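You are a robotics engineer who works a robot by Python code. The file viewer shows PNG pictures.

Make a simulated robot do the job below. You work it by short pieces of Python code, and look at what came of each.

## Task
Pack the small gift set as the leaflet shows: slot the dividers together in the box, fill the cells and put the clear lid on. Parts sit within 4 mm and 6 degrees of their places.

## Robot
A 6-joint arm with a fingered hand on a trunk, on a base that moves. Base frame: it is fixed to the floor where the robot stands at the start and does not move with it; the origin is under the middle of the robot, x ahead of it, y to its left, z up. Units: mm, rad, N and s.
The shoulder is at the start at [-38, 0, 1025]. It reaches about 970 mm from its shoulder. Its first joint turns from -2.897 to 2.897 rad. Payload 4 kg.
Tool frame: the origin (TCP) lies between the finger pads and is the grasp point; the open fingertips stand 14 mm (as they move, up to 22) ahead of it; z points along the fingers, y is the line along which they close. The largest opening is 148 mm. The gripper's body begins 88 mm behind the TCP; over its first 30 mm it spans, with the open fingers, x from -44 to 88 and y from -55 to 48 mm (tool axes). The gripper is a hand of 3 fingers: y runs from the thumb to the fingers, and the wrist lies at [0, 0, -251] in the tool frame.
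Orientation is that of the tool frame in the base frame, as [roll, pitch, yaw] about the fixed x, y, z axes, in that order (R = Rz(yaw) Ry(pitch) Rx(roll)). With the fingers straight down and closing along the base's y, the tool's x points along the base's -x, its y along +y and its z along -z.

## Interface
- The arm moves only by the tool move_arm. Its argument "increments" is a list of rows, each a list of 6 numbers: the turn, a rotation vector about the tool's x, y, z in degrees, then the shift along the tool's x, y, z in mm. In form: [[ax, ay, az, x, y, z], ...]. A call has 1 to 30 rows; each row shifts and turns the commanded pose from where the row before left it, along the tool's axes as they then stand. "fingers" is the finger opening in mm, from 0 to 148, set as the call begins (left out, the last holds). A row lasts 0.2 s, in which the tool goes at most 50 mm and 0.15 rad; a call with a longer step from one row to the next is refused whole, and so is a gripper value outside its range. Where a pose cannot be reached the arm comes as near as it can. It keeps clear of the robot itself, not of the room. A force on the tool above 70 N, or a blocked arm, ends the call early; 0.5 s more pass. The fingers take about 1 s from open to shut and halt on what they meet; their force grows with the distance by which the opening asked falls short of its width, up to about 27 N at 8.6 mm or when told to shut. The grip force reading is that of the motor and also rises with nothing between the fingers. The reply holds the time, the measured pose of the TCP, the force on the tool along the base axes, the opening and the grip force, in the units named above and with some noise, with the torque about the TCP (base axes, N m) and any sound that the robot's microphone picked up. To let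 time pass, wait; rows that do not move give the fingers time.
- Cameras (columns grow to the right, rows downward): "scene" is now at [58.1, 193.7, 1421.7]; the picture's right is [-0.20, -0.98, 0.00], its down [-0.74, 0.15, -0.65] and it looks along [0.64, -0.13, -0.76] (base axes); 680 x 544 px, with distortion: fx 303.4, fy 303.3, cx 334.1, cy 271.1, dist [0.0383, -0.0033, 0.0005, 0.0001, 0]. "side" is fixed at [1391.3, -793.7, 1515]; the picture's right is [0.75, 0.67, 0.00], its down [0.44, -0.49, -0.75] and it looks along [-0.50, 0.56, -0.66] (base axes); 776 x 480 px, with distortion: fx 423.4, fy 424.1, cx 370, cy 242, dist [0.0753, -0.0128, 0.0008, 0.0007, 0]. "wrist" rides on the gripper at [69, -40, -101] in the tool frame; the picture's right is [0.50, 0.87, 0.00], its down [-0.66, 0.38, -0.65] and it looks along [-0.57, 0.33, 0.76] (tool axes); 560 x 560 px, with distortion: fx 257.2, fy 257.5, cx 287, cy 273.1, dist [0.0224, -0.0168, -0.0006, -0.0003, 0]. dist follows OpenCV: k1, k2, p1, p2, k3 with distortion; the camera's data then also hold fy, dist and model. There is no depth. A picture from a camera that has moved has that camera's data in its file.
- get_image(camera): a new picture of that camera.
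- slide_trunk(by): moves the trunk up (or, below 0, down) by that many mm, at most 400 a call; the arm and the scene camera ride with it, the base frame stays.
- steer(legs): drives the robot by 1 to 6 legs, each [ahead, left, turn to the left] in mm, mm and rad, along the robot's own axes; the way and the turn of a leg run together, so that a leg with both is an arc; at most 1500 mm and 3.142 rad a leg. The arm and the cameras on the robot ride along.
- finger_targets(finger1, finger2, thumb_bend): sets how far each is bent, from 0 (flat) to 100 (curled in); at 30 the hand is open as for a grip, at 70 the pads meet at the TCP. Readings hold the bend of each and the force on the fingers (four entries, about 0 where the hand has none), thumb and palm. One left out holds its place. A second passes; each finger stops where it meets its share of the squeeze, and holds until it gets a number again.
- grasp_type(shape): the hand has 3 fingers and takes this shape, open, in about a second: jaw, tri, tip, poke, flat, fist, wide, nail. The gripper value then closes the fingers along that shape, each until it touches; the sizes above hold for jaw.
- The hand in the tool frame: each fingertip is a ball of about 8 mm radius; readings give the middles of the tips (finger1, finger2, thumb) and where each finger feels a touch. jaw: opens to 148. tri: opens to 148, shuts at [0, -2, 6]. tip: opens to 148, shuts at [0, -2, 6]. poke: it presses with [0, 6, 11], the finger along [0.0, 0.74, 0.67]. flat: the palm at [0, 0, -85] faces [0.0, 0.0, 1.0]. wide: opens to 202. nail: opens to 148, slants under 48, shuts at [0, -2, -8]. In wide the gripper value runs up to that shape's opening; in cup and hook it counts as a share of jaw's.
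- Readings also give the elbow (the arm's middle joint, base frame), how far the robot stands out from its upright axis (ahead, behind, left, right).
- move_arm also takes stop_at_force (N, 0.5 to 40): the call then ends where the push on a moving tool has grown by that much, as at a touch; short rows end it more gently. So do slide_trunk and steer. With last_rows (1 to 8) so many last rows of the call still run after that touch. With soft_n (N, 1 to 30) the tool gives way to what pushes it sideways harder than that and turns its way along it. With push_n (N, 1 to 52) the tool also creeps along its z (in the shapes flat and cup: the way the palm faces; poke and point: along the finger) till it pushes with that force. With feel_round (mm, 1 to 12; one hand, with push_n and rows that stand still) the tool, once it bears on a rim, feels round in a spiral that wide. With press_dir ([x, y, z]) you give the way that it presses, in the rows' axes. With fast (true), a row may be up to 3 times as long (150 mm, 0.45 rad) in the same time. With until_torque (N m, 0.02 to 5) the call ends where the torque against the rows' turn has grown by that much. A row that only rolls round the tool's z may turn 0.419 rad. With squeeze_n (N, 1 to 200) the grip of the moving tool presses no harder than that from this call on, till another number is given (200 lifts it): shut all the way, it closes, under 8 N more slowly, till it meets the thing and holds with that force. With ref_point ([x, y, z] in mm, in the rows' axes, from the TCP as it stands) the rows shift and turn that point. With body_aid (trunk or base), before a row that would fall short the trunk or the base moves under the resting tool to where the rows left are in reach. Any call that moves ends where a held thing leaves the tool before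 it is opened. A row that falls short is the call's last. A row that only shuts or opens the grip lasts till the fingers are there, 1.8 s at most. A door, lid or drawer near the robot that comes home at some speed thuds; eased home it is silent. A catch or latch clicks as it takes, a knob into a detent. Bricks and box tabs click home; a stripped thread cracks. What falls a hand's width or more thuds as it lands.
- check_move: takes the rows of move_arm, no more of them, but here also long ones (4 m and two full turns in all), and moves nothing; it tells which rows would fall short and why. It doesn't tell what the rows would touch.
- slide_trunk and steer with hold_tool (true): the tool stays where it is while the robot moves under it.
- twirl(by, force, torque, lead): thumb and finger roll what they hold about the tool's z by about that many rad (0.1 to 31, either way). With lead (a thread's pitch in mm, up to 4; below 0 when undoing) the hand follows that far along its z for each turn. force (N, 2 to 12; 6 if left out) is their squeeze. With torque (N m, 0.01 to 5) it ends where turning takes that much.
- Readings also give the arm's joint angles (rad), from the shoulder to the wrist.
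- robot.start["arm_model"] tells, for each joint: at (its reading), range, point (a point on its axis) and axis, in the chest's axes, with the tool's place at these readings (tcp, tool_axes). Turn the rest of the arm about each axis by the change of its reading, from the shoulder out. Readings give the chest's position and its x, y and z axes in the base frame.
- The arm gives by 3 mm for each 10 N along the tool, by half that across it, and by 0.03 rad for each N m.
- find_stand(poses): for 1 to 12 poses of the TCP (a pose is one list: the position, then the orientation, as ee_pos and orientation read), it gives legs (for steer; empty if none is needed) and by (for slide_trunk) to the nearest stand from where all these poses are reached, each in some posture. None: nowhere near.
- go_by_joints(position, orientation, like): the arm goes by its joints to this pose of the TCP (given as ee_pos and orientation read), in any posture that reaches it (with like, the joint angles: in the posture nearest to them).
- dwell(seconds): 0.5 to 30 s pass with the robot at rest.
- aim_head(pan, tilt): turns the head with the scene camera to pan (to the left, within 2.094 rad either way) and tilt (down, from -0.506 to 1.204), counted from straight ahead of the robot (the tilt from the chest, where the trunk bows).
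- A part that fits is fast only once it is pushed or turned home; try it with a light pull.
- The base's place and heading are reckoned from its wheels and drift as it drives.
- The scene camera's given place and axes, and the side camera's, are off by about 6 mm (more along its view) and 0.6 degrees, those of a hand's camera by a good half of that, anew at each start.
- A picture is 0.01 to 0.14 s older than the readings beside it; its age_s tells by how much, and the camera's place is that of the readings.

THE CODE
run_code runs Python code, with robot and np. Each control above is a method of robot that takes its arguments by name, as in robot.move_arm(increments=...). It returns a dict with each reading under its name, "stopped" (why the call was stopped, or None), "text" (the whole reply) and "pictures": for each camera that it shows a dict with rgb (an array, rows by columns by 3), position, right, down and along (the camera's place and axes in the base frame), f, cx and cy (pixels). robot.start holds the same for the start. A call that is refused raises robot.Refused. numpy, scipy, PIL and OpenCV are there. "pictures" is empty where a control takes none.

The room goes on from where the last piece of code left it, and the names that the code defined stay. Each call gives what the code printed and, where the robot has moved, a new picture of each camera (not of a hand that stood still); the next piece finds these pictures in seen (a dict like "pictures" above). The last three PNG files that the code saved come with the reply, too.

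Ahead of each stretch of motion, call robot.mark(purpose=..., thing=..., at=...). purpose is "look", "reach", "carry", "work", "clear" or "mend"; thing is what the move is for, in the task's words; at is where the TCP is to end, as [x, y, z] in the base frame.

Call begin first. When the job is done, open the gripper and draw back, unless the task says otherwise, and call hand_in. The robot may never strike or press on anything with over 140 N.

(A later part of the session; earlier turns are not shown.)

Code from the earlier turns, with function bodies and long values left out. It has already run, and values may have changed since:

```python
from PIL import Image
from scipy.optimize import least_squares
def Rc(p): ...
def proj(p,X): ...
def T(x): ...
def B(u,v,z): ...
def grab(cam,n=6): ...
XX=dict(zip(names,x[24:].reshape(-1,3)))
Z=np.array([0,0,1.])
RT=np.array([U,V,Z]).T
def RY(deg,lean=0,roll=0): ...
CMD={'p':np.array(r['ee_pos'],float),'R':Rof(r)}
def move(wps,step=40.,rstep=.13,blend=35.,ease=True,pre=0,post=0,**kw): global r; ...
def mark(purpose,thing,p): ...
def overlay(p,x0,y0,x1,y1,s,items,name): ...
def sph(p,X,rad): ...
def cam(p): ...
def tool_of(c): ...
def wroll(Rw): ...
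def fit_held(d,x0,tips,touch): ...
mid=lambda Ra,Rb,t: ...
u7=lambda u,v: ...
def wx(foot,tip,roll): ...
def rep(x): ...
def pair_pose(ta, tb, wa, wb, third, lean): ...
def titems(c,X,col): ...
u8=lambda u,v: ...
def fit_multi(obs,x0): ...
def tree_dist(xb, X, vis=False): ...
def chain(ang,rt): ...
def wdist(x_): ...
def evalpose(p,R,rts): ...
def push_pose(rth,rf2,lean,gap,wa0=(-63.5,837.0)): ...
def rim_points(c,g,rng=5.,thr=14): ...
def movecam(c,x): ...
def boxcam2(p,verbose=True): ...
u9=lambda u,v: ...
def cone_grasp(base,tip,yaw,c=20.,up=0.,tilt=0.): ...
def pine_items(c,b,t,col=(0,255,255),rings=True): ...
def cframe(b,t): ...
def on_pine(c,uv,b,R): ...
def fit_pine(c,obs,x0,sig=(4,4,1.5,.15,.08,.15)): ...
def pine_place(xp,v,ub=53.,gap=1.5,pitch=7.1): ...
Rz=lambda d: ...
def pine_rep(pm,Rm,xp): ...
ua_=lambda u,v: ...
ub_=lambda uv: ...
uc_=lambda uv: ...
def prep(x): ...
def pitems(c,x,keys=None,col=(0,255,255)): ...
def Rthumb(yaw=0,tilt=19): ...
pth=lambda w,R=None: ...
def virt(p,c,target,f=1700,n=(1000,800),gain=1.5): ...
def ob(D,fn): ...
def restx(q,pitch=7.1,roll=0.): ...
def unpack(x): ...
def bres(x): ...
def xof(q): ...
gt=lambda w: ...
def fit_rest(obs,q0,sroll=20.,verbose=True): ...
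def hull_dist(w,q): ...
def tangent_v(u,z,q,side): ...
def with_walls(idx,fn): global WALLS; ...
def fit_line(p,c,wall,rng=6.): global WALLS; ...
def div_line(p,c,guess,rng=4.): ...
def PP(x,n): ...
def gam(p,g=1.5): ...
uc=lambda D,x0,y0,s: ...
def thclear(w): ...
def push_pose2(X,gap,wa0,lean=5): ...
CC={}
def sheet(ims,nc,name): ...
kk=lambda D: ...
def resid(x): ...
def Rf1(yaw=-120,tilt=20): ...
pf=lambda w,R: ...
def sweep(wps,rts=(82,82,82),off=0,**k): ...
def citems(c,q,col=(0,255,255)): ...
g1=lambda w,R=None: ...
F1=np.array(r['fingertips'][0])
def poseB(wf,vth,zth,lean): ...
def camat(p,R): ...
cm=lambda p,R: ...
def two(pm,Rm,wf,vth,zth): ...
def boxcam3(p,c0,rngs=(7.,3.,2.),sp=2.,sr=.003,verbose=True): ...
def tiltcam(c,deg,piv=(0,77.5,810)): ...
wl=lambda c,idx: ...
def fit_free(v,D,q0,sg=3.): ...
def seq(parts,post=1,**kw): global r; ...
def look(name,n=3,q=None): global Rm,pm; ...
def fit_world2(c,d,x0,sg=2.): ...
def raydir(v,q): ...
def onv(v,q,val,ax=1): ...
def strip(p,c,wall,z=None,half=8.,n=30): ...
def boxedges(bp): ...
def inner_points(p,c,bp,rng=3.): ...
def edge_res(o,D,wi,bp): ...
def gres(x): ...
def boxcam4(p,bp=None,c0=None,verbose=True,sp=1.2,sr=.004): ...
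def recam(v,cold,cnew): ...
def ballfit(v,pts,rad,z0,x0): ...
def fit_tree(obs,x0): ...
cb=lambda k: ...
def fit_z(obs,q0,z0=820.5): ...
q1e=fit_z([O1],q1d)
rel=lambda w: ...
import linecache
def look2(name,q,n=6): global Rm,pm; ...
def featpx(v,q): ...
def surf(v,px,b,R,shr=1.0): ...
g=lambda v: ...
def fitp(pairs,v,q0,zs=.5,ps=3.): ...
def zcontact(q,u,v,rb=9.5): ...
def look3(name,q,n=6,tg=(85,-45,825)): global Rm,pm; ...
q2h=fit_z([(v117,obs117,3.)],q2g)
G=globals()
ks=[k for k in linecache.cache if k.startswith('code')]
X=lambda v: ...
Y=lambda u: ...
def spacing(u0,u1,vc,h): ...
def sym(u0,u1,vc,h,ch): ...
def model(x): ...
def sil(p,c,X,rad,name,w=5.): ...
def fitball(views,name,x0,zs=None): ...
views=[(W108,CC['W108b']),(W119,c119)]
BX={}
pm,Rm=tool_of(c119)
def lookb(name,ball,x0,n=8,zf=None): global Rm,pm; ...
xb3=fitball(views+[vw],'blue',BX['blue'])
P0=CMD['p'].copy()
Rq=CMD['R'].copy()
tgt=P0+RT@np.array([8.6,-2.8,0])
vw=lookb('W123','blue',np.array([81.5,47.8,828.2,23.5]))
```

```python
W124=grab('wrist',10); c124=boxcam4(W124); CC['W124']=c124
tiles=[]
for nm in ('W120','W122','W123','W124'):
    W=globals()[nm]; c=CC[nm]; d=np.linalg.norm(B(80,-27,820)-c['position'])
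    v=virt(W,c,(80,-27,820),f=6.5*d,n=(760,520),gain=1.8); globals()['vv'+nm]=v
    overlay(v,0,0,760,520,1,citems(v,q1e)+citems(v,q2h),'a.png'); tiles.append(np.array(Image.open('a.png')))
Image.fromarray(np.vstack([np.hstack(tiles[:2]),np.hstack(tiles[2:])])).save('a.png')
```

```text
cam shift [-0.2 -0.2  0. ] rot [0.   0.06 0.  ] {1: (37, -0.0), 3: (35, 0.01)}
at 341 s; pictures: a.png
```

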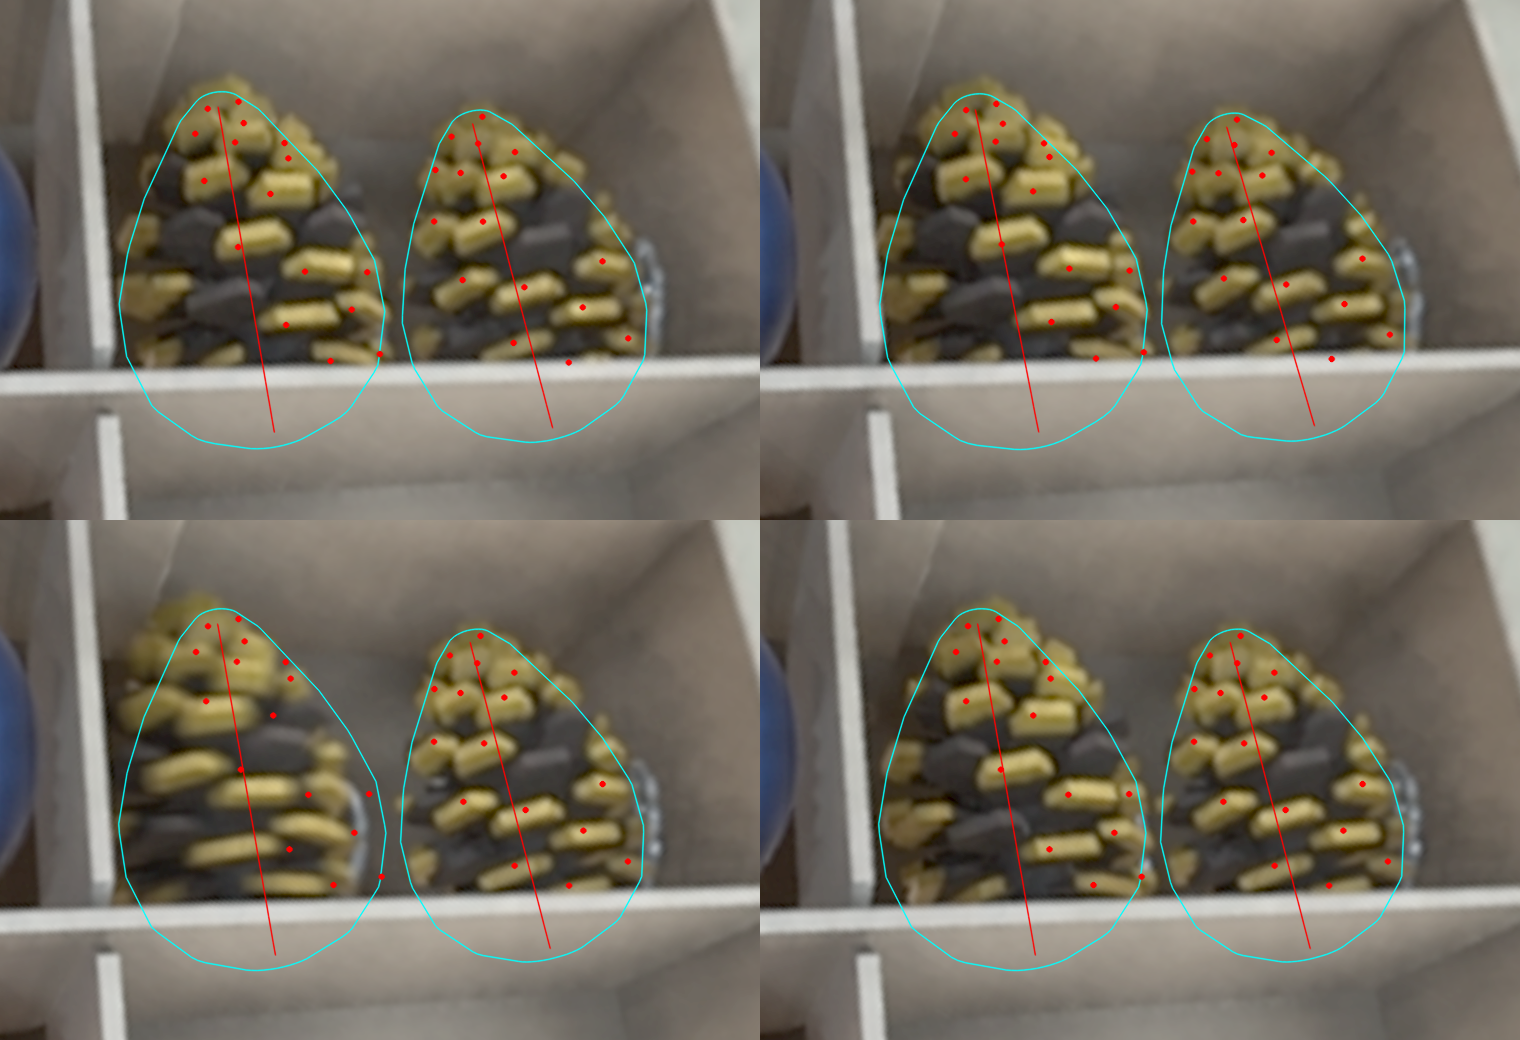

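```python
pm,Rm=tool_of(c124); w0=T(pm+Rm@F1); P0=CMD['p'].copy(); Rq=CMD['R'].copy()
tg=rel((-21.5,49.3,865))
mark('mend','green ball',tg)
seq([([(P0+Z*3,Rq)],.8,.1,0),([(P0+Z*14,Rq),(rel((-18,49.3,873)),Rq),(tg,Rq)],22,.1,6)],post=2)
vw=lookb('W125','green',BX['green']); xg=fitball(views+[vw],'green',BX['green'])
x_=fitball([vw],'blue',[81.8,48.5,828.2,23.5],zs=804.7); x_=fitball(views+[vw],'red',BX['red']); x_=fitball(views+[vw],'gold',BX['gold'])
```

```text
t 343.6 tcp [-35.07 -28.26 889.7 ] err [-1.21  1.46  1.34] rot err [-0.36, -0.02, 0.09] F [-0.65 -0.69  0.7 ] M [-0.03, 0.01, 0.01] w 147.7 grip 0.1 [0.0, 0.0, 0.0, 0.0, 0.0, 0.1] tips [[71.0, 41.4, 6.1], [-70.6, 39.4, 6.3], [0.0, -81.9, 5.8]] j [-0.288, 0.042, 0.0, 2.264, -0.393, 0.773, 0.094] stopped None
   > mean force: [-0.17, -0.03, -0.52]
   > joints allow a turn about the tool's z of: [2.793, -2.967]
cam shift [ 0.1 -0.2  0.6] rot [-0.    0.07  0.05] {0: (27, 0.01), 1: (22, -0.05), 2: (5, -0.06), 3: (46, -0.01)}
f1 [-22.3  49.4 864.8] cmd f1 [-20.3  47.9 864.5]
green [-23.8  48.5 825.2  24. ] floor 801.2 [72, 72, 60] inl 156
blue [ 80.4  46.3 827.8  23.1] floor 804.7 [11] inl 5
red [ 24.3  49.3 828.9  23.1] floor 805.8 [66, 63, 25] inl 134
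gold [-79.4  50.8 828.9  23.9] floor 805.0 [66, 31, 34] inl 106
at 344 s; pictures: scene, wrist, side, a.png
```

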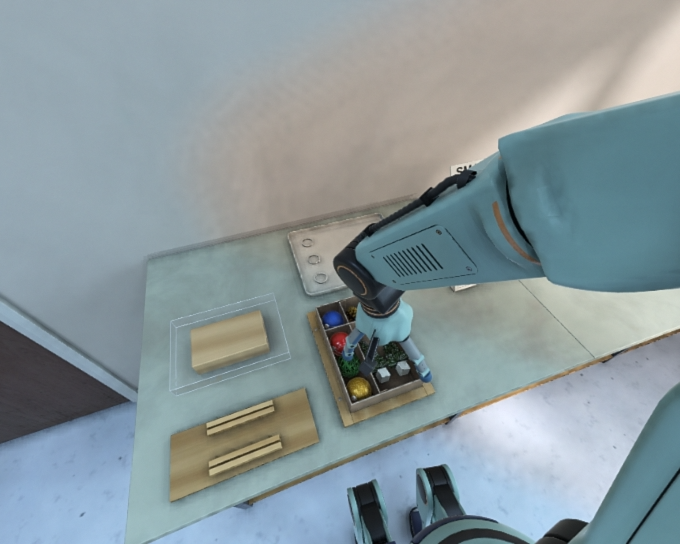

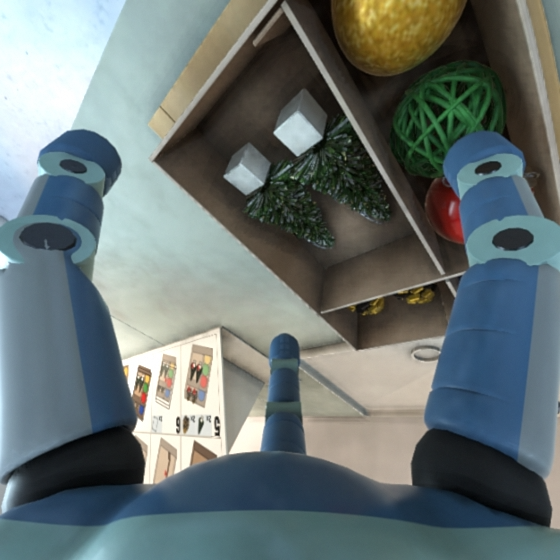

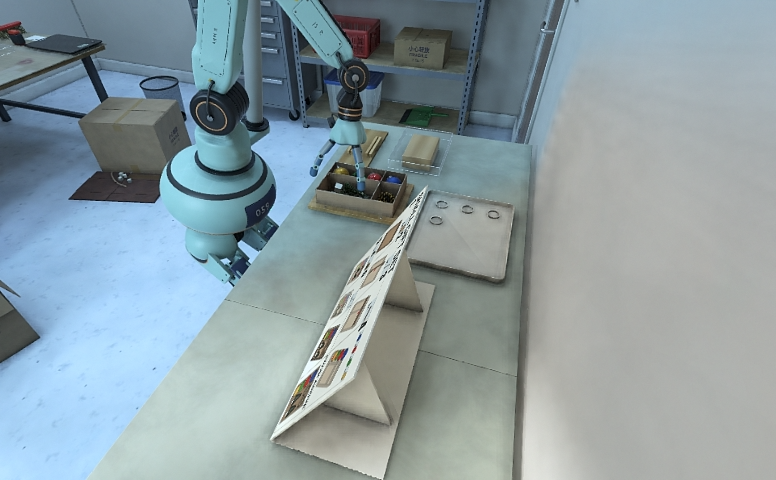

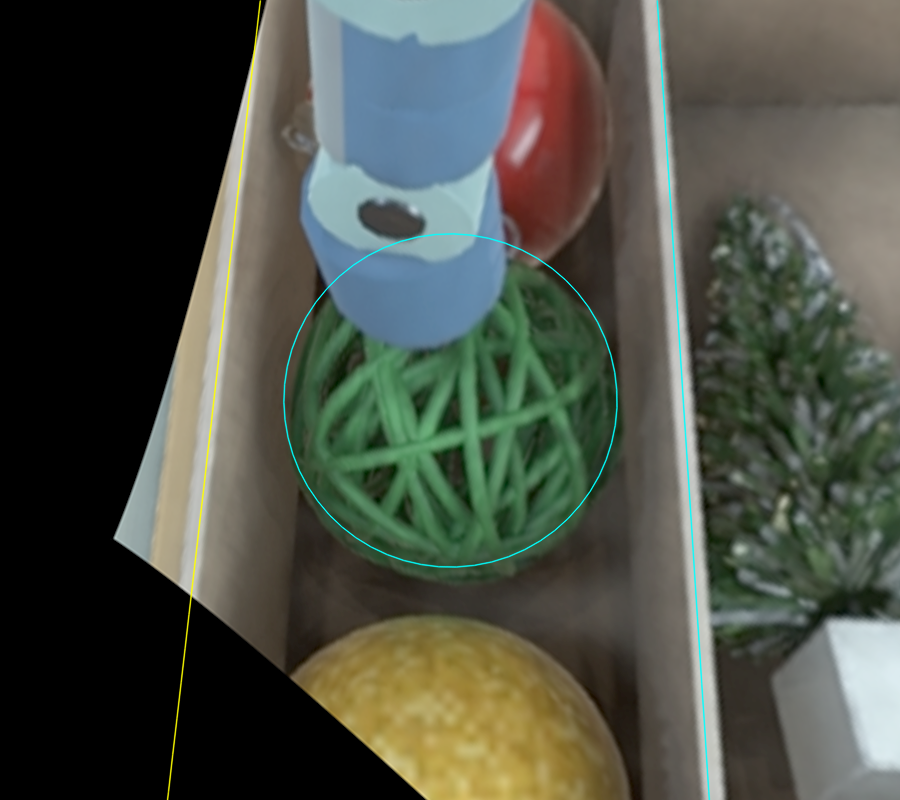

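```python
x_=fitball([vw],'green',xg,zs=803.)
w0=T(pm+Rm@F1); P0=CMD['p'].copy(); Rq=CMD['R'].copy()
mark('mend','green ball',rel((-23,48.7,857)))
seq([([(rel((-23,48.7,860.5)),Rq)],2.,.1,0),([(rel((-23,48.7,852.5)),Rq)],.55,.1,0)],post=0,stop_at_force=1.6)
vw=lookb('W126','green',xg); x_=fitball([vw],'green',xg,zs=803.)
```

```text
code267:6: RuntimeWarning: invalid value encountered in sqrt
  n=np.cos(t)*a+np.sin(t)*b; P=X+(ts/np.sqrt(1-(ts/L)**2))[:,None]*n; uv=proj(c,P).astype(np.float32)
Traceback (most recent call last):
  File "code275", line 1, in <module>
    x_=fitball([vw],'green',xg,zs=803.)
  File "code267", line 20, in fitball
    x=least_squares(f,x,loss='cauchy').x
      ~~~~~~~~~~~~~^^^^^^^^^^^^^^^^^^^
  File "code267", line 19, in f
    e=np.concatenate([np.linalg.norm(np.cross(np.array([q[0] for q in s]),B(*x[:3])-c['position']),axis=1)-x[3] for c,s in S if s]); return np.r_[e/.4,((x[2]-x[3]-zs)/.05 if zs else 0)]
ValueError: need at least one array to concatenate
at 344 s; pictures: none, as the robot has not moved
```

```python
def fitb1(vw,name,x0,z):
    p,c=vw; x=np.array([x0[0],x0[1],x0[3]],float)
    for w in (5,3.5,3):
        s=sil(p,c,B(x[0],x[1],z),x[2],name,w)
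        if len(s)<8: print(name,'too few'); return x
        D=np.array([q[0] for q in s]); f=lambda y:np.r_[(np.linalg.norm(np.cross(D,B(y[0],y[1],z)-c['position']),axis=1)-y[2])/.4,(y[2]-x0[3])/.3]
        x=least_squares(f,x,loss='cauchy').x
    print(name,x.round(1),len(s),int((abs(f(x))<1.5).sum())); return x
for vw_ in views+[vw]: fitb1(vw_,'green',xg,826.5)
w0=T(pm+Rm@F1); P0=CMD['p'].copy(); Rq=CMD['R'].copy()
mark('mend','green ball',rel((-23,48.7,857)))
seq([([(rel((-23,48.7,860.5)),Rq)],2.,.1,0),([(rel((-23,48.7,852.5)),Rq)],.55,.1,0)],post=0,stop_at_force=1.6)
vw=lookb('W126','green',xg); x_=fitb1(vw,'green',xg,826.5)
```

```text
green [-23.7  48.6  23.8] 72 55
green [-23.4  48.6  24. ] 72 53
green [-24.4  48.6  23.8] 60 56
t 346.5 tcp [-33.2  -29.45 880.5 ] err [1.37 0.98 4.47] rot err [-0.22, 0.1, 0.08] F [-1.25 -0.09 -0.5 ] M [0.04, 0.01, 0.03] w 147.7 grip 0.1 [0.6, 0.0, 0.0, 0.1, 0.0, 0.0] tips [[71.0, 41.4, 6.1], [-70.6, 39.4, 6.3], [0.0, -81.9, 5.8]] j [-0.281, 0.061, 0.0, 2.267, -0.4, 0.749, 0.099] stopped stopped in row 12: the force on the tool changed by as much as was asked; the commanded pose now lies on the row's line, as far along as the tool got
   > touch: [[75.4, 44.7, 11.8], -, -]
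   > joints allow a turn about the tool's z of: [2.793, -2.967]
   > stopped in row 12: the force on the tool changed by as much as was asked; the commanded pose now lies on the row's line, as far along as the tool got
cam shift [ 1.1 -1.6 -0.7] rot [ 0.08  0.14 -0.05] {0: (26, 0.02), 1: (21, -0.02), 3: (46, -0.03)}
f1 [-21.2  48.5 856.7] cmd f1 [-19.8  48.1 856.3]
touch dir [ 1.3  3.9 -6.8]
green [-24.2  49.1  23.8] 61 59
at 347 s; pictures: scene, wrist, side, a.png
```

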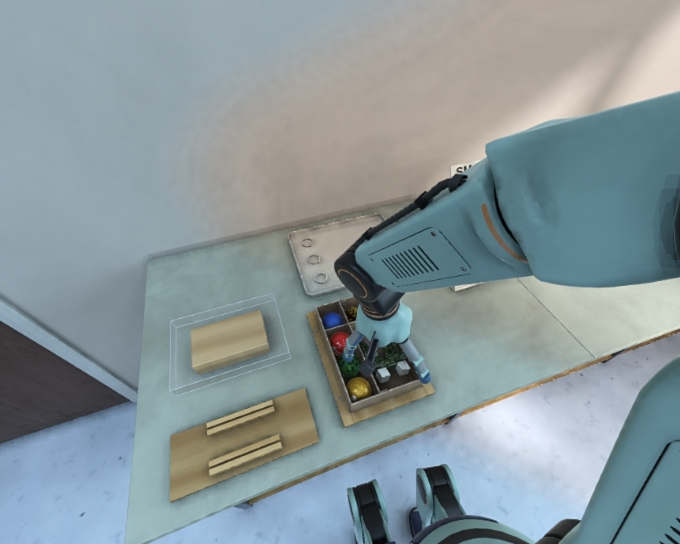

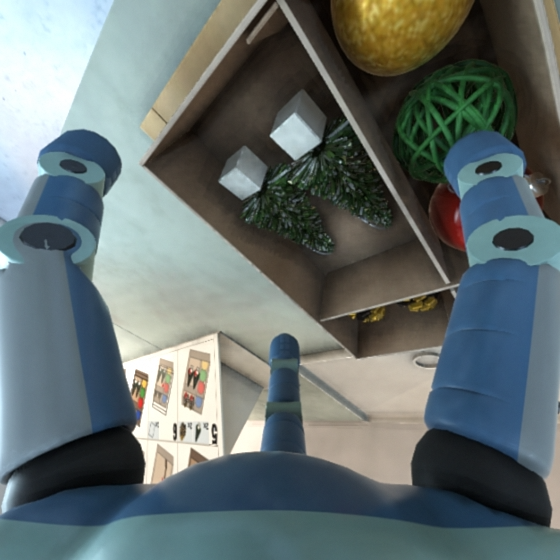

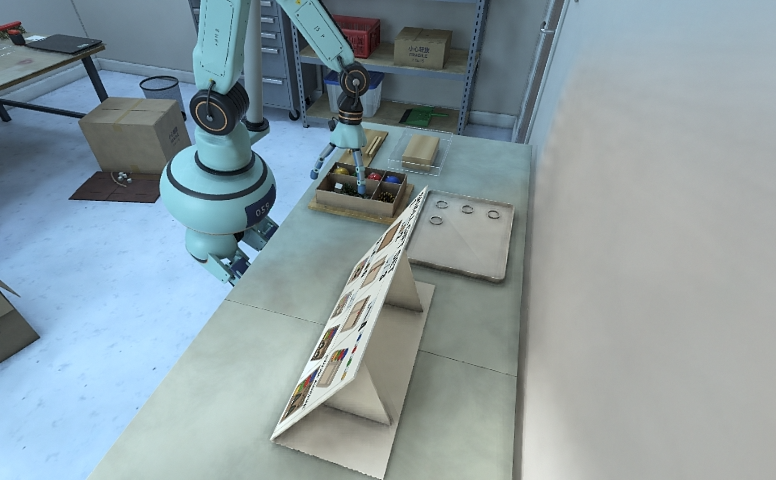

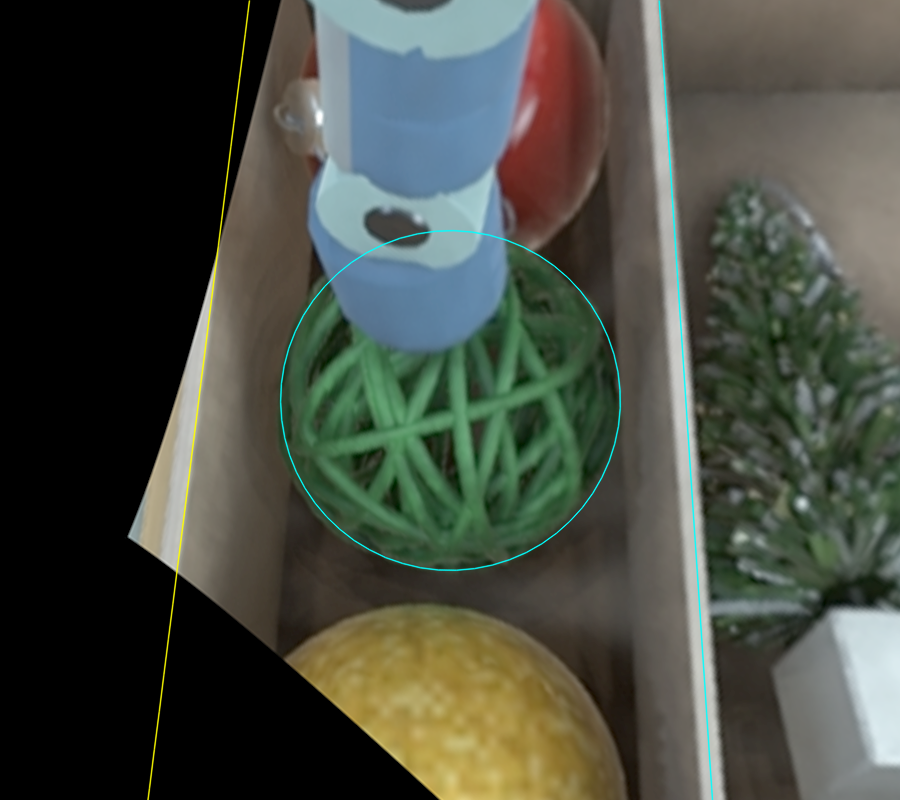

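```python
P0=CMD['p'].copy(); Rq=CMD['R'].copy(); tgt=P0+RT@np.array([-6.6,-1.2,0])
mark('mend','green ball',tgt)
move([(tgt,Rq)],step=1.3,ease=True,post=2,push_n=1.6,press_dir=[float(a) for a in Rq.T@(-Z)])
vw=lookb('W127','green',np.array([-27,48.2,826,24.])); x_=fitb1(vw,'green',[-27,48.2,826,24.],826.5)
```

```text
t 348.5 tcp [-39.63 -31.23 880.8 ] err [ 0.17 -0.58  0.3 ] rot err [0.07, -0.03, -0.16] F [ 0.33 -0.48  3.1 ] M [0.27, -0.08, 0.0] w 147.7 grip 0.1 [3.6, 0.1, 0.0, 0.1, 0.1, 0.0] tips [[71.0, 41.4, 6.1], [-70.6, 39.4, 6.3], [0.0, -81.9, 5.8]] j [-0.278, 0.049, 0.0, 2.288, -0.4, 0.738, 0.099] stopped None
   > mean force: [-0.04, 0.73, 2.16]
   > touch: [[74.5, 49.3, 12.5], -, -]
   > joints allow a turn about the tool's z of: [2.793, -3.142]
cam shift [-0.2 -0.9  1. ] rot [0.07 0.13 0.01] {0: (28, -0.0), 1: (20, 0.01), 3: (46, -0.03)}
f1 [-27.1  47.5 856.5] cmd f1 [-26.   46.4 856.7]
touch dir [ 5.9  4.5 -7.8]
green [-25.   48.8  23.8] 59 55
at 349 s; pictures: scene, wrist, side, a.png
```

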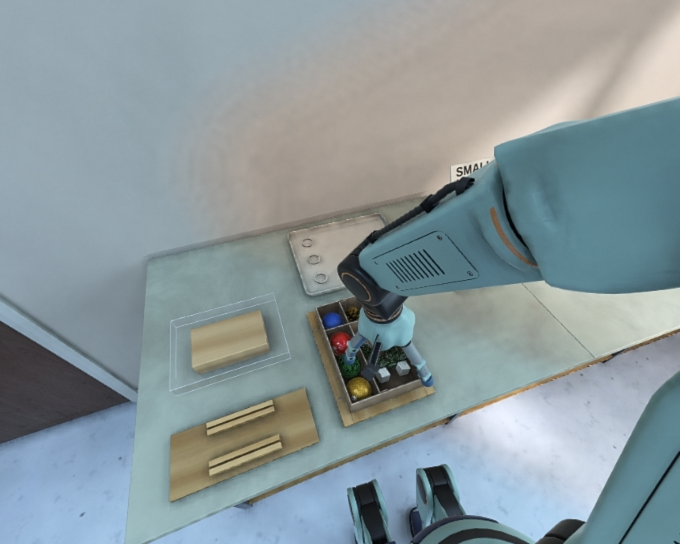

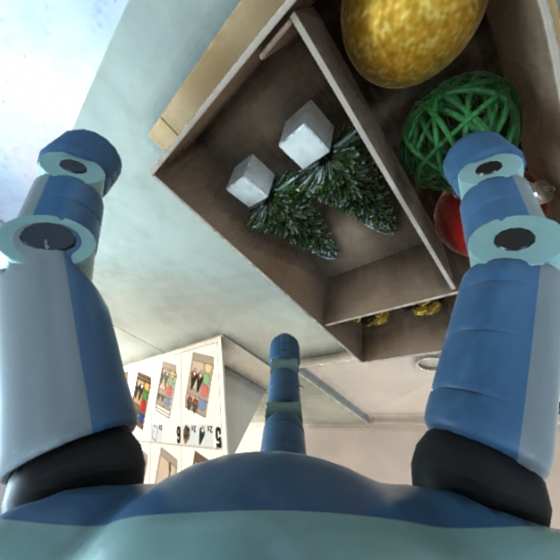

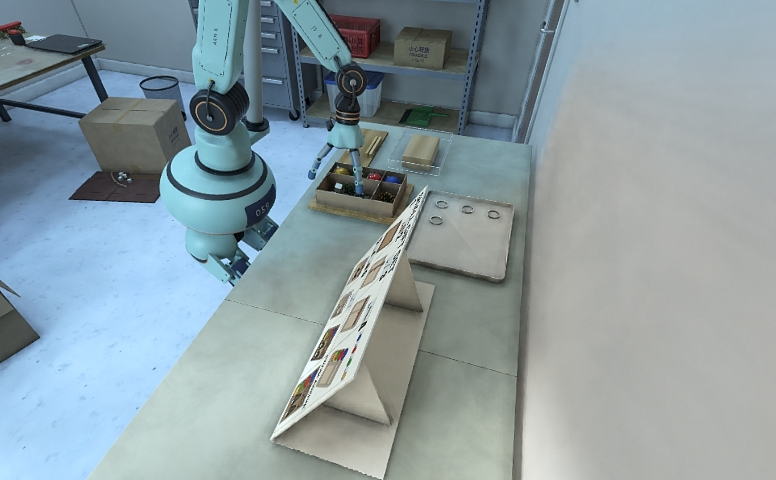

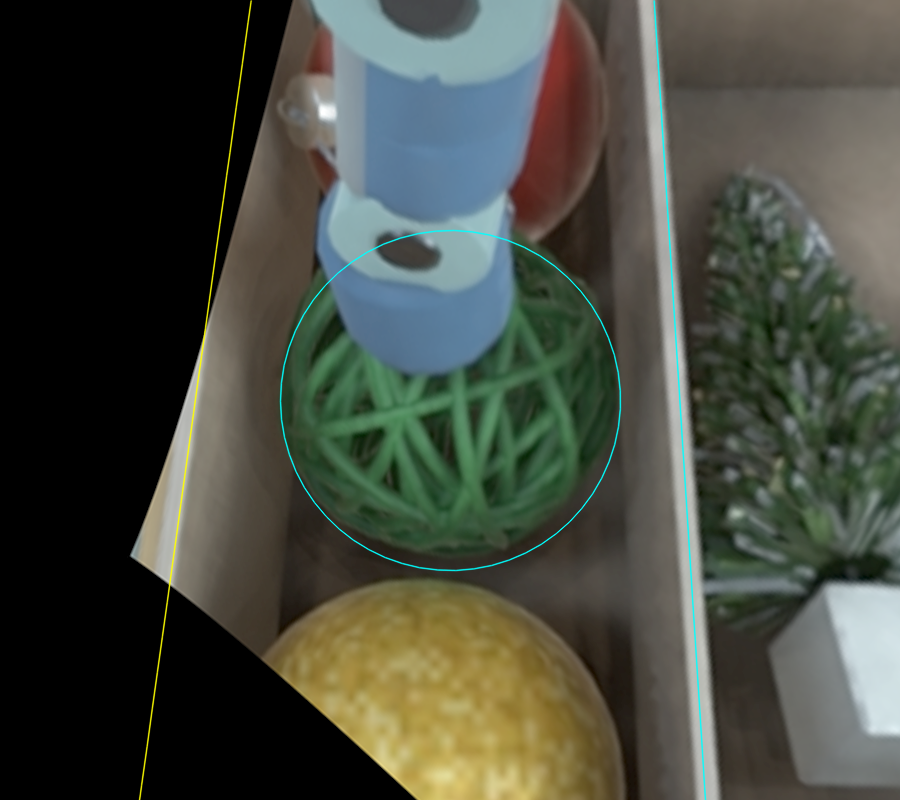

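```python
P0=CMD['p'].copy(); Rq=CMD['R'].copy(); tgt=P0+RT@np.array([-4.6,-.4,0])
mark('mend','green ball',tgt)
move([(tgt,Rq)],step=.7,ease=True,post=2,push_n=2.5,press_dir=[float(a) for a in Rq.T@(-Z)])
vw=lookb('W128','green',np.array([-27,48.2,826,24.])); x_=fitb1(vw,'green',[-27,48.2,826,24.],826.5)
```

```text
t 351.7 tcp [-45.03 -32.93 880.7 ] err [-0.8 -1.3 -0.1] rot err [0.2, -0.04, 0.02] F [1.28 0.4  2.9 ] M [0.29, -0.09, -0.03] w 147.7 grip 0.0 [3.2, 0.0, 0.0, 0.1, 0.1, 0.0] tips [[71.8, 41.2, 5.6], [-70.6, 39.4, 6.3], [0.0, -81.9, 5.8]] j [-0.276, 0.038, 0.0, 2.304, -0.396, 0.731, 0.098] stopped None
   > mean force: [0.64, 0.39, 3.19]
   > touch: [[75.1, 48.1, 12.3], -, -]
   > joints allow a turn about the tool's z of: [2.793, -3.142]
cam shift [ 0.8 -0.5 -0.2] rot [ 0.1   0.02 -0.05] {0: (30, 0.02), 1: (20, 0.0), 3: (46, -0.05)}
f1 [-31.7  47.3 856.7] cmd f1 [-31.4  44.7 856.9]
touch dir [ 5.   3.9 -7.9]
green [-26.3  48.7  23.9] 59 55
at 353 s; pictures: scene, wrist, side, a.png
```

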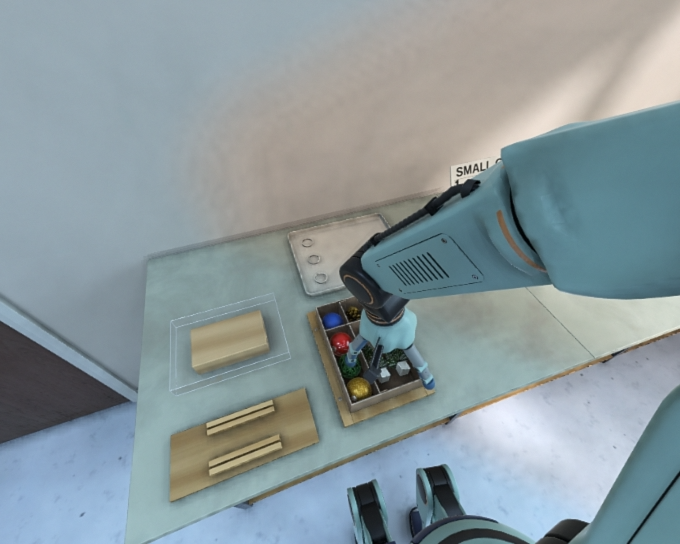

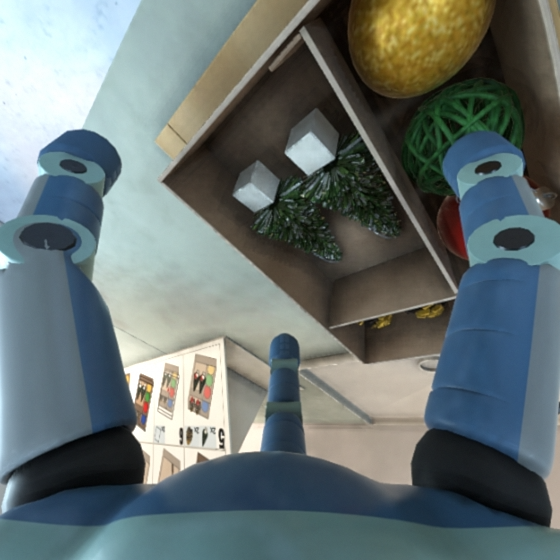

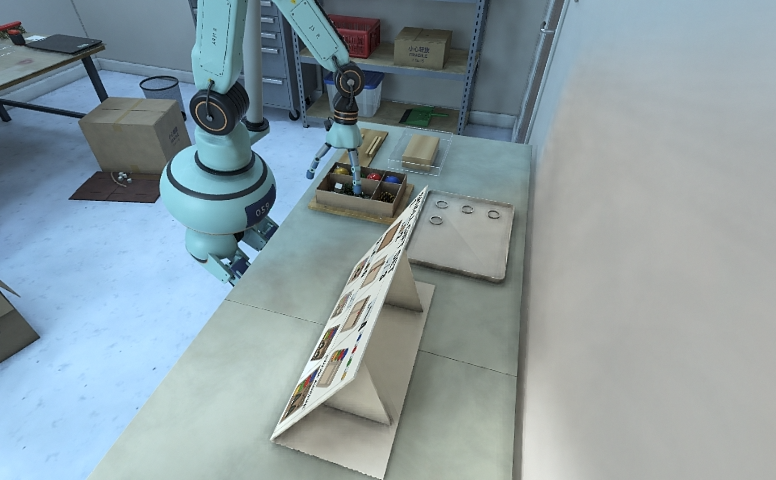

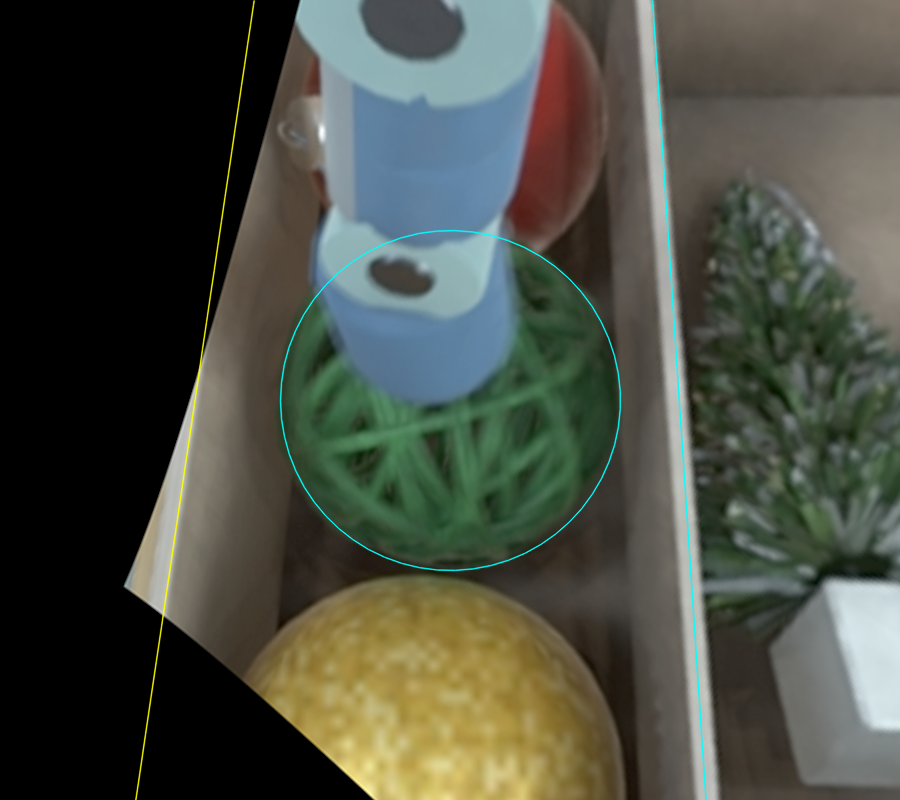

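```python
vw=lookb('W129','green',np.array([-27,48.2,826,24.]),n=3); x_=fitb1(vw,'green',[-27,48.2,826,24.],826.5); x_=fitb1(vw,'gold',[-79,50,826,24.],828.5)
```

```text
cam shift [-0.2 -2.1  0.1] rot [ 0.07  0.08 -0.06] {0: (30, 0.01), 1: (20, -0.03), 3: (46, -0.05)}
f1 [-32.   46.8 855.9] cmd f1 [-31.4  44.7 856.9]
touch dir [ 5.   3.8 -8. ]
green [-25.7  48.8  23.8] 60 53
gold [-79.4  50.5  23.8] 40 32
at 356 s; pictures: a.png
```

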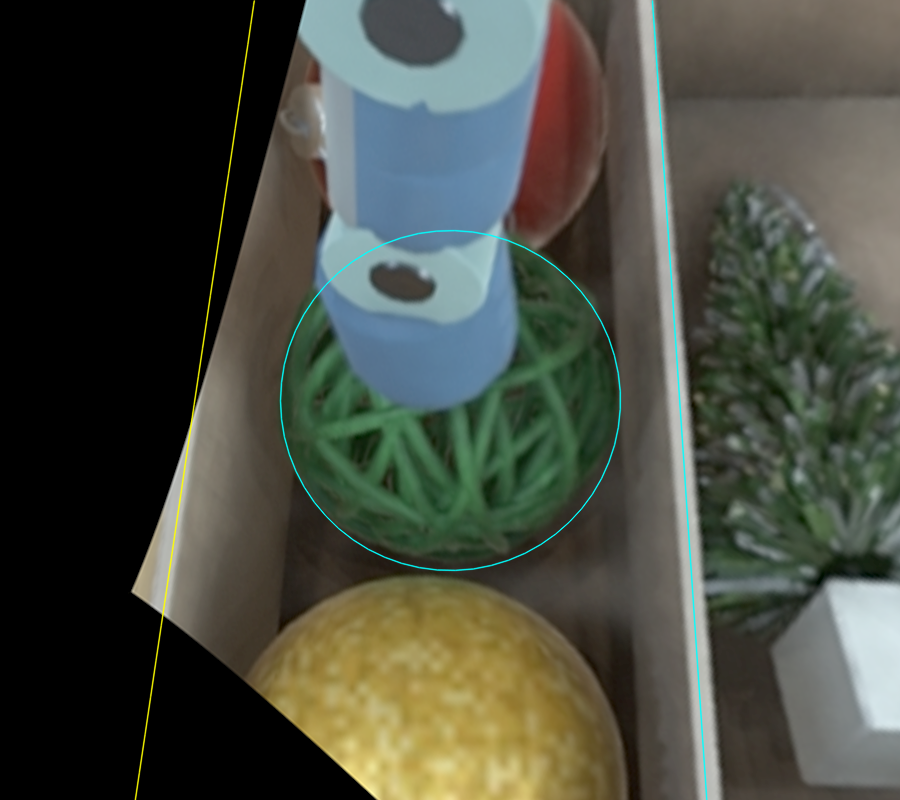

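```python
P0=CMD['p'].copy(); Rq=CMD['R'].copy(); pe=B(8,45,925)
mark('clear','green ball',pe)
seq([([(P0+Z*3,Rq)],.8,.1,0),([(P0+Z*22,Rq),(pe,RY(-60))],25,.1,10)],post=3)
W130=grab('wrist',8); c130=boxcam4(W130); CC['W130']=c130; vw=(W130,c130); pm,Rm=tool_of(c130); print(T(pm),RT.T@(CMD['p']-pm))
ZB=dict(blue=828.2,red=828.6,green=826.5,gold=828.6); it=[]
v=virt(W130,c130,(5,10,829),f=4.2*np.linalg.norm(B(5,10,829)-c130['position']),n=(900,1150),gain=1.5)
for nm,x0 in dict(blue=(81.5,48,0,23.6),red=(24,49,0,23.1),green=(-26,48.6,0,23.8),gold=(-79,50.5,0,23.8)).items():
    x=fitb1(vw,nm,x0,ZB[nm]); it+=[('line',sph(v,B(x[0],x[1],ZB[nm]),x[2]),(0,255,255))]
overlay(v,0,0,900,1150,1,it+citems(v,q1e)[:1]+citems(v,q2h)[:1],'a.png')
```

```text
t 358.9 tcp [  7.19  48.39 924.1 ] err [-0.81  3.39 -0.9 ] rot err [-0.24, -0.04, -0.12] F [0.22 0.01 0.4 ] M [0.01, 0.0, -0.02] w 147.7 grip 0.0 [0.0, 0.1, 0.0, 0.0, 0.1, 0.0] tips [[71.1, 41.1, 5.6], [-70.6, 39.4, 6.3], [0.0, -81.9, 5.8]] j [-0.34, 0.038, 0.0, 2.11, -0.094, 0.817, -0.258] stopped None
   > mean force: [0.08, 0.24, -0.31]
   > joints allow a turn about the tool's z of: [3.142, -2.618]
cam shift [ 0.1 -1.2  0.1] rot [0.11 0.03 0.07] {0: (32, -0.07), 1: (46, -0.07), 2: (41, 0.1), 3: (36, 0.06)}
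[  6.8   48.54 924.48] [ 1.2  -3.54  0.52]
blue [77.2 49.3 23.8] 50 45
red [24.  48.9 22.9] 59 55
green [-24.7  48.6  23.9] 72 57
gold [-79.1  50.4  23.4] 52 45
at 359 s; pictures: scene, wrist, side, a.png
```

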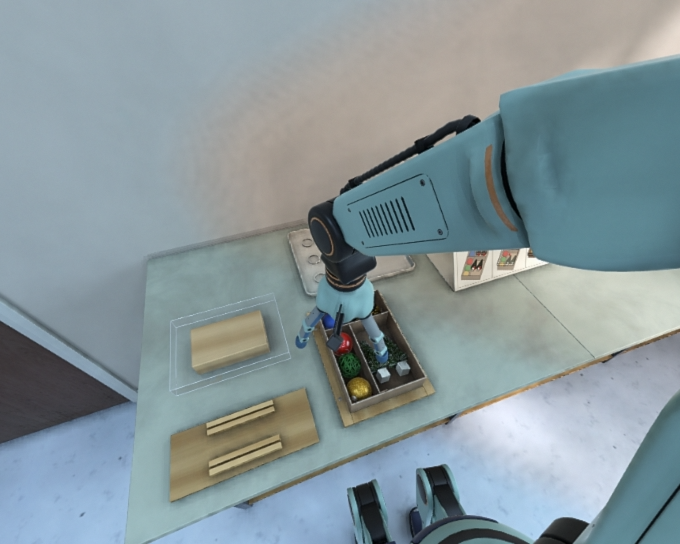

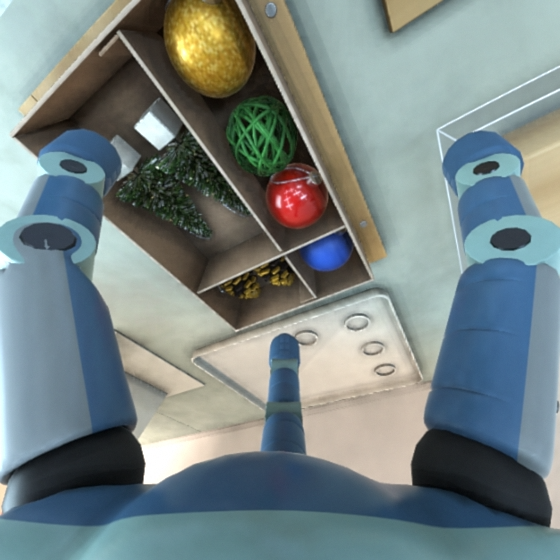

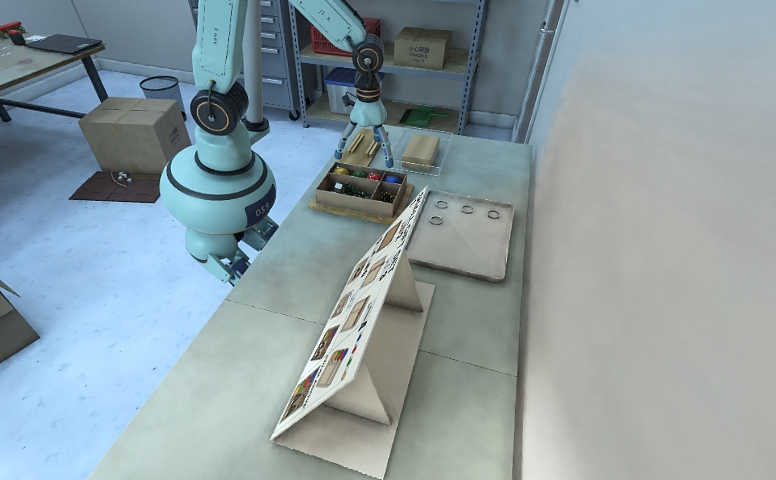

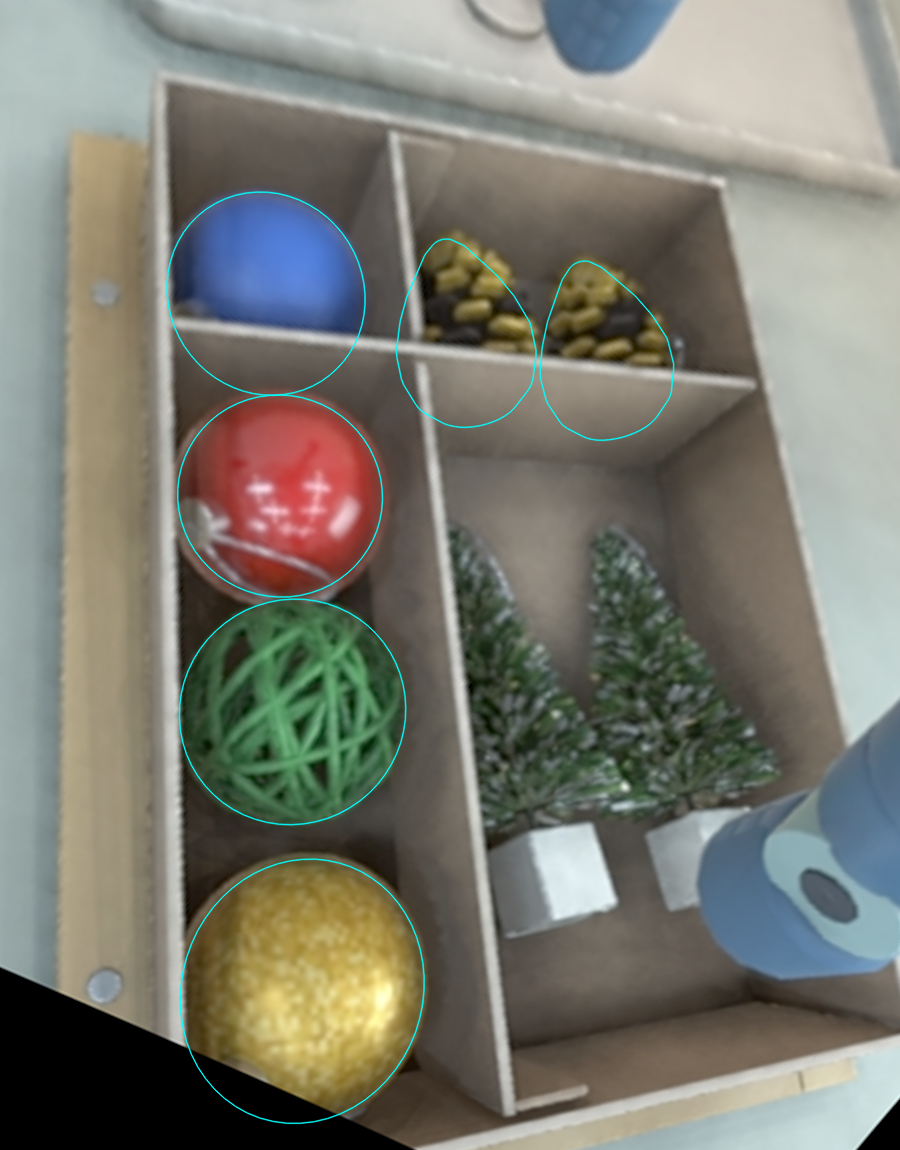

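```python
tiles=[]; 
for k in sorted([k for k in G if k[0]=='W' and k[1:].isdigit() and int(k[1:])<34],key=lambda s:int(s[1:])):
    W=G[k]
    if not(isinstance(W,dict) and 'rgb' in W): continue
    c=cam(W) if int(k[1:])>2 else W
    X_=XX['blue']; q=(X_-c['position'])@Rc(c); uv=proj(c,[X_])[0]
    print(k,T(c['position']).round(0),uv.round(0),round(np.linalg.norm(X_-c['position'])),end=' | ')
print()
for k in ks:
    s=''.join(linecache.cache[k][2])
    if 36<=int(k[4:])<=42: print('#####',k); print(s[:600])
```

```text
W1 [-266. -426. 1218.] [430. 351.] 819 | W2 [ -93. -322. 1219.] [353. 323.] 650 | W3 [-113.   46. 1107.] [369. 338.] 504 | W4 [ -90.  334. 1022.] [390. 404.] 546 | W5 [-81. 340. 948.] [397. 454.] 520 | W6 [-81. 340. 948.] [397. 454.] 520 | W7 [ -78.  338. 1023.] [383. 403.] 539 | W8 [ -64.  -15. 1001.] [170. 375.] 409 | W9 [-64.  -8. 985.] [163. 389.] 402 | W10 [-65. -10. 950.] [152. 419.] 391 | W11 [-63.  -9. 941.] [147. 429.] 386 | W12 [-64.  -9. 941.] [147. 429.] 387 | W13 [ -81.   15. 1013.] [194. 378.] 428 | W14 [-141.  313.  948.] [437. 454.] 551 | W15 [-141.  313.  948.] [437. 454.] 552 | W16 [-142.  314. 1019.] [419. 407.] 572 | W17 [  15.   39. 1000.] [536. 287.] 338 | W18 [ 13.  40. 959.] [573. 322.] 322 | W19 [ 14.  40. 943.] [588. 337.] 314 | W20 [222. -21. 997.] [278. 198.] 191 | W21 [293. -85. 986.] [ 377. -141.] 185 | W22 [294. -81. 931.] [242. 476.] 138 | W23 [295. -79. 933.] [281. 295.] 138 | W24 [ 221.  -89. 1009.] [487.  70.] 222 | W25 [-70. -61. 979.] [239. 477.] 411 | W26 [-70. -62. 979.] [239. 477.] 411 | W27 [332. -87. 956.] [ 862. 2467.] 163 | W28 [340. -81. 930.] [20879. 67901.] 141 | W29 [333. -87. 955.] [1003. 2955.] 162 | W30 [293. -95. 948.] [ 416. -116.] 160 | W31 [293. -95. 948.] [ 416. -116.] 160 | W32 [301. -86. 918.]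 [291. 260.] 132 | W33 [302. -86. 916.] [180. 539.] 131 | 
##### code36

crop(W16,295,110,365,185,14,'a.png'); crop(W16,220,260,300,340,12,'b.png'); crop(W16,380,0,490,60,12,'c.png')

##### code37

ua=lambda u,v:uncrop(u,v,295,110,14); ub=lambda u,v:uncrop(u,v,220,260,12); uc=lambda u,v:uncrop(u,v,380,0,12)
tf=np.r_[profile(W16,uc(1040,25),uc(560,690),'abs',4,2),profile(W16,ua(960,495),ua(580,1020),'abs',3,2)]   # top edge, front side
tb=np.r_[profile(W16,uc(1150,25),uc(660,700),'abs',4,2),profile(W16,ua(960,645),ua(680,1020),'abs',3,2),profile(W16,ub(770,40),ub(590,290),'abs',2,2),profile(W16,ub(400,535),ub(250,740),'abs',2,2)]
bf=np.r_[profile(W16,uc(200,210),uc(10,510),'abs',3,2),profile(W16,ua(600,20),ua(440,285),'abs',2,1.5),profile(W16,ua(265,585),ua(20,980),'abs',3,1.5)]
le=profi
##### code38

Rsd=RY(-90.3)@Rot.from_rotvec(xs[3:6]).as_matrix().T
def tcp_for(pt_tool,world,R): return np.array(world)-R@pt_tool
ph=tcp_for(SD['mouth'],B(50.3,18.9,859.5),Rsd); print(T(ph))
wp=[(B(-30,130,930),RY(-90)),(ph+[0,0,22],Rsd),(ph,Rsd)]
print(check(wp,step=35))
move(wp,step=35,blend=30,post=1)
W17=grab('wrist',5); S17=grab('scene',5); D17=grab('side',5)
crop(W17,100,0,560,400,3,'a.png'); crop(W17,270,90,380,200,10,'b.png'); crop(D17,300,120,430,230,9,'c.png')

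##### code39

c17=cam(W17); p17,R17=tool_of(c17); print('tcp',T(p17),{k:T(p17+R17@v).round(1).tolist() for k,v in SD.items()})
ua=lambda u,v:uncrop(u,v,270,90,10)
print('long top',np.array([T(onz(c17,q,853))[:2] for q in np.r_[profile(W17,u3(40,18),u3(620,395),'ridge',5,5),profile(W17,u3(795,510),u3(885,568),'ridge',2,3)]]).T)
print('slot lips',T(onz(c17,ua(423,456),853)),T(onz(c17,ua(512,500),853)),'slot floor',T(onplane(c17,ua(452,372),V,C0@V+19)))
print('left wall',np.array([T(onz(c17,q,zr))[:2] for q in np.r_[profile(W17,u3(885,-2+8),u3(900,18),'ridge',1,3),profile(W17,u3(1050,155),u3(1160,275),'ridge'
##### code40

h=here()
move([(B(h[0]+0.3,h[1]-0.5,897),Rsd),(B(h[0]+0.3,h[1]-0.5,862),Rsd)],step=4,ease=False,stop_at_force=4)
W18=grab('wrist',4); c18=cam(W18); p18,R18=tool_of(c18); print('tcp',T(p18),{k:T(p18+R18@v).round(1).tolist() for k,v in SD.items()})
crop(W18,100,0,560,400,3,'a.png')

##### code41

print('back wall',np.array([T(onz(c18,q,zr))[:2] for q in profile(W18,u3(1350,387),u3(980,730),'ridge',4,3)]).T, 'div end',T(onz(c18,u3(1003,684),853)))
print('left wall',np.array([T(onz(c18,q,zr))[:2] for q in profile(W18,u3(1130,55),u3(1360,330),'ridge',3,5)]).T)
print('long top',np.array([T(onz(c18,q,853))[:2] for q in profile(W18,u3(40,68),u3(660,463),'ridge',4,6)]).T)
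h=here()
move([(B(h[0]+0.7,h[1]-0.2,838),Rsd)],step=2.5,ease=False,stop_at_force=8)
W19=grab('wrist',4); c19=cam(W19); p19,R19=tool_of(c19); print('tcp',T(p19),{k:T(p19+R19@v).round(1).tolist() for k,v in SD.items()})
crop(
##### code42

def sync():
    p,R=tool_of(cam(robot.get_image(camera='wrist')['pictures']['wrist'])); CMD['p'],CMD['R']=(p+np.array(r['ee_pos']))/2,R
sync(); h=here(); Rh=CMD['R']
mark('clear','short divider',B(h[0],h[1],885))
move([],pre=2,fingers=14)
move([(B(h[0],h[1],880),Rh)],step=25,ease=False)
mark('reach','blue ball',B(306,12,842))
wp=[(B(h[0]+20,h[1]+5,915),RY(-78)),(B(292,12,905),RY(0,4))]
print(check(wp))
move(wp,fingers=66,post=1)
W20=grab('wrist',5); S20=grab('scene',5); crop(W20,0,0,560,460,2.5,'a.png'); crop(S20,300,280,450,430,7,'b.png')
at 359 s; pictures: none, as the robot has not moved
```

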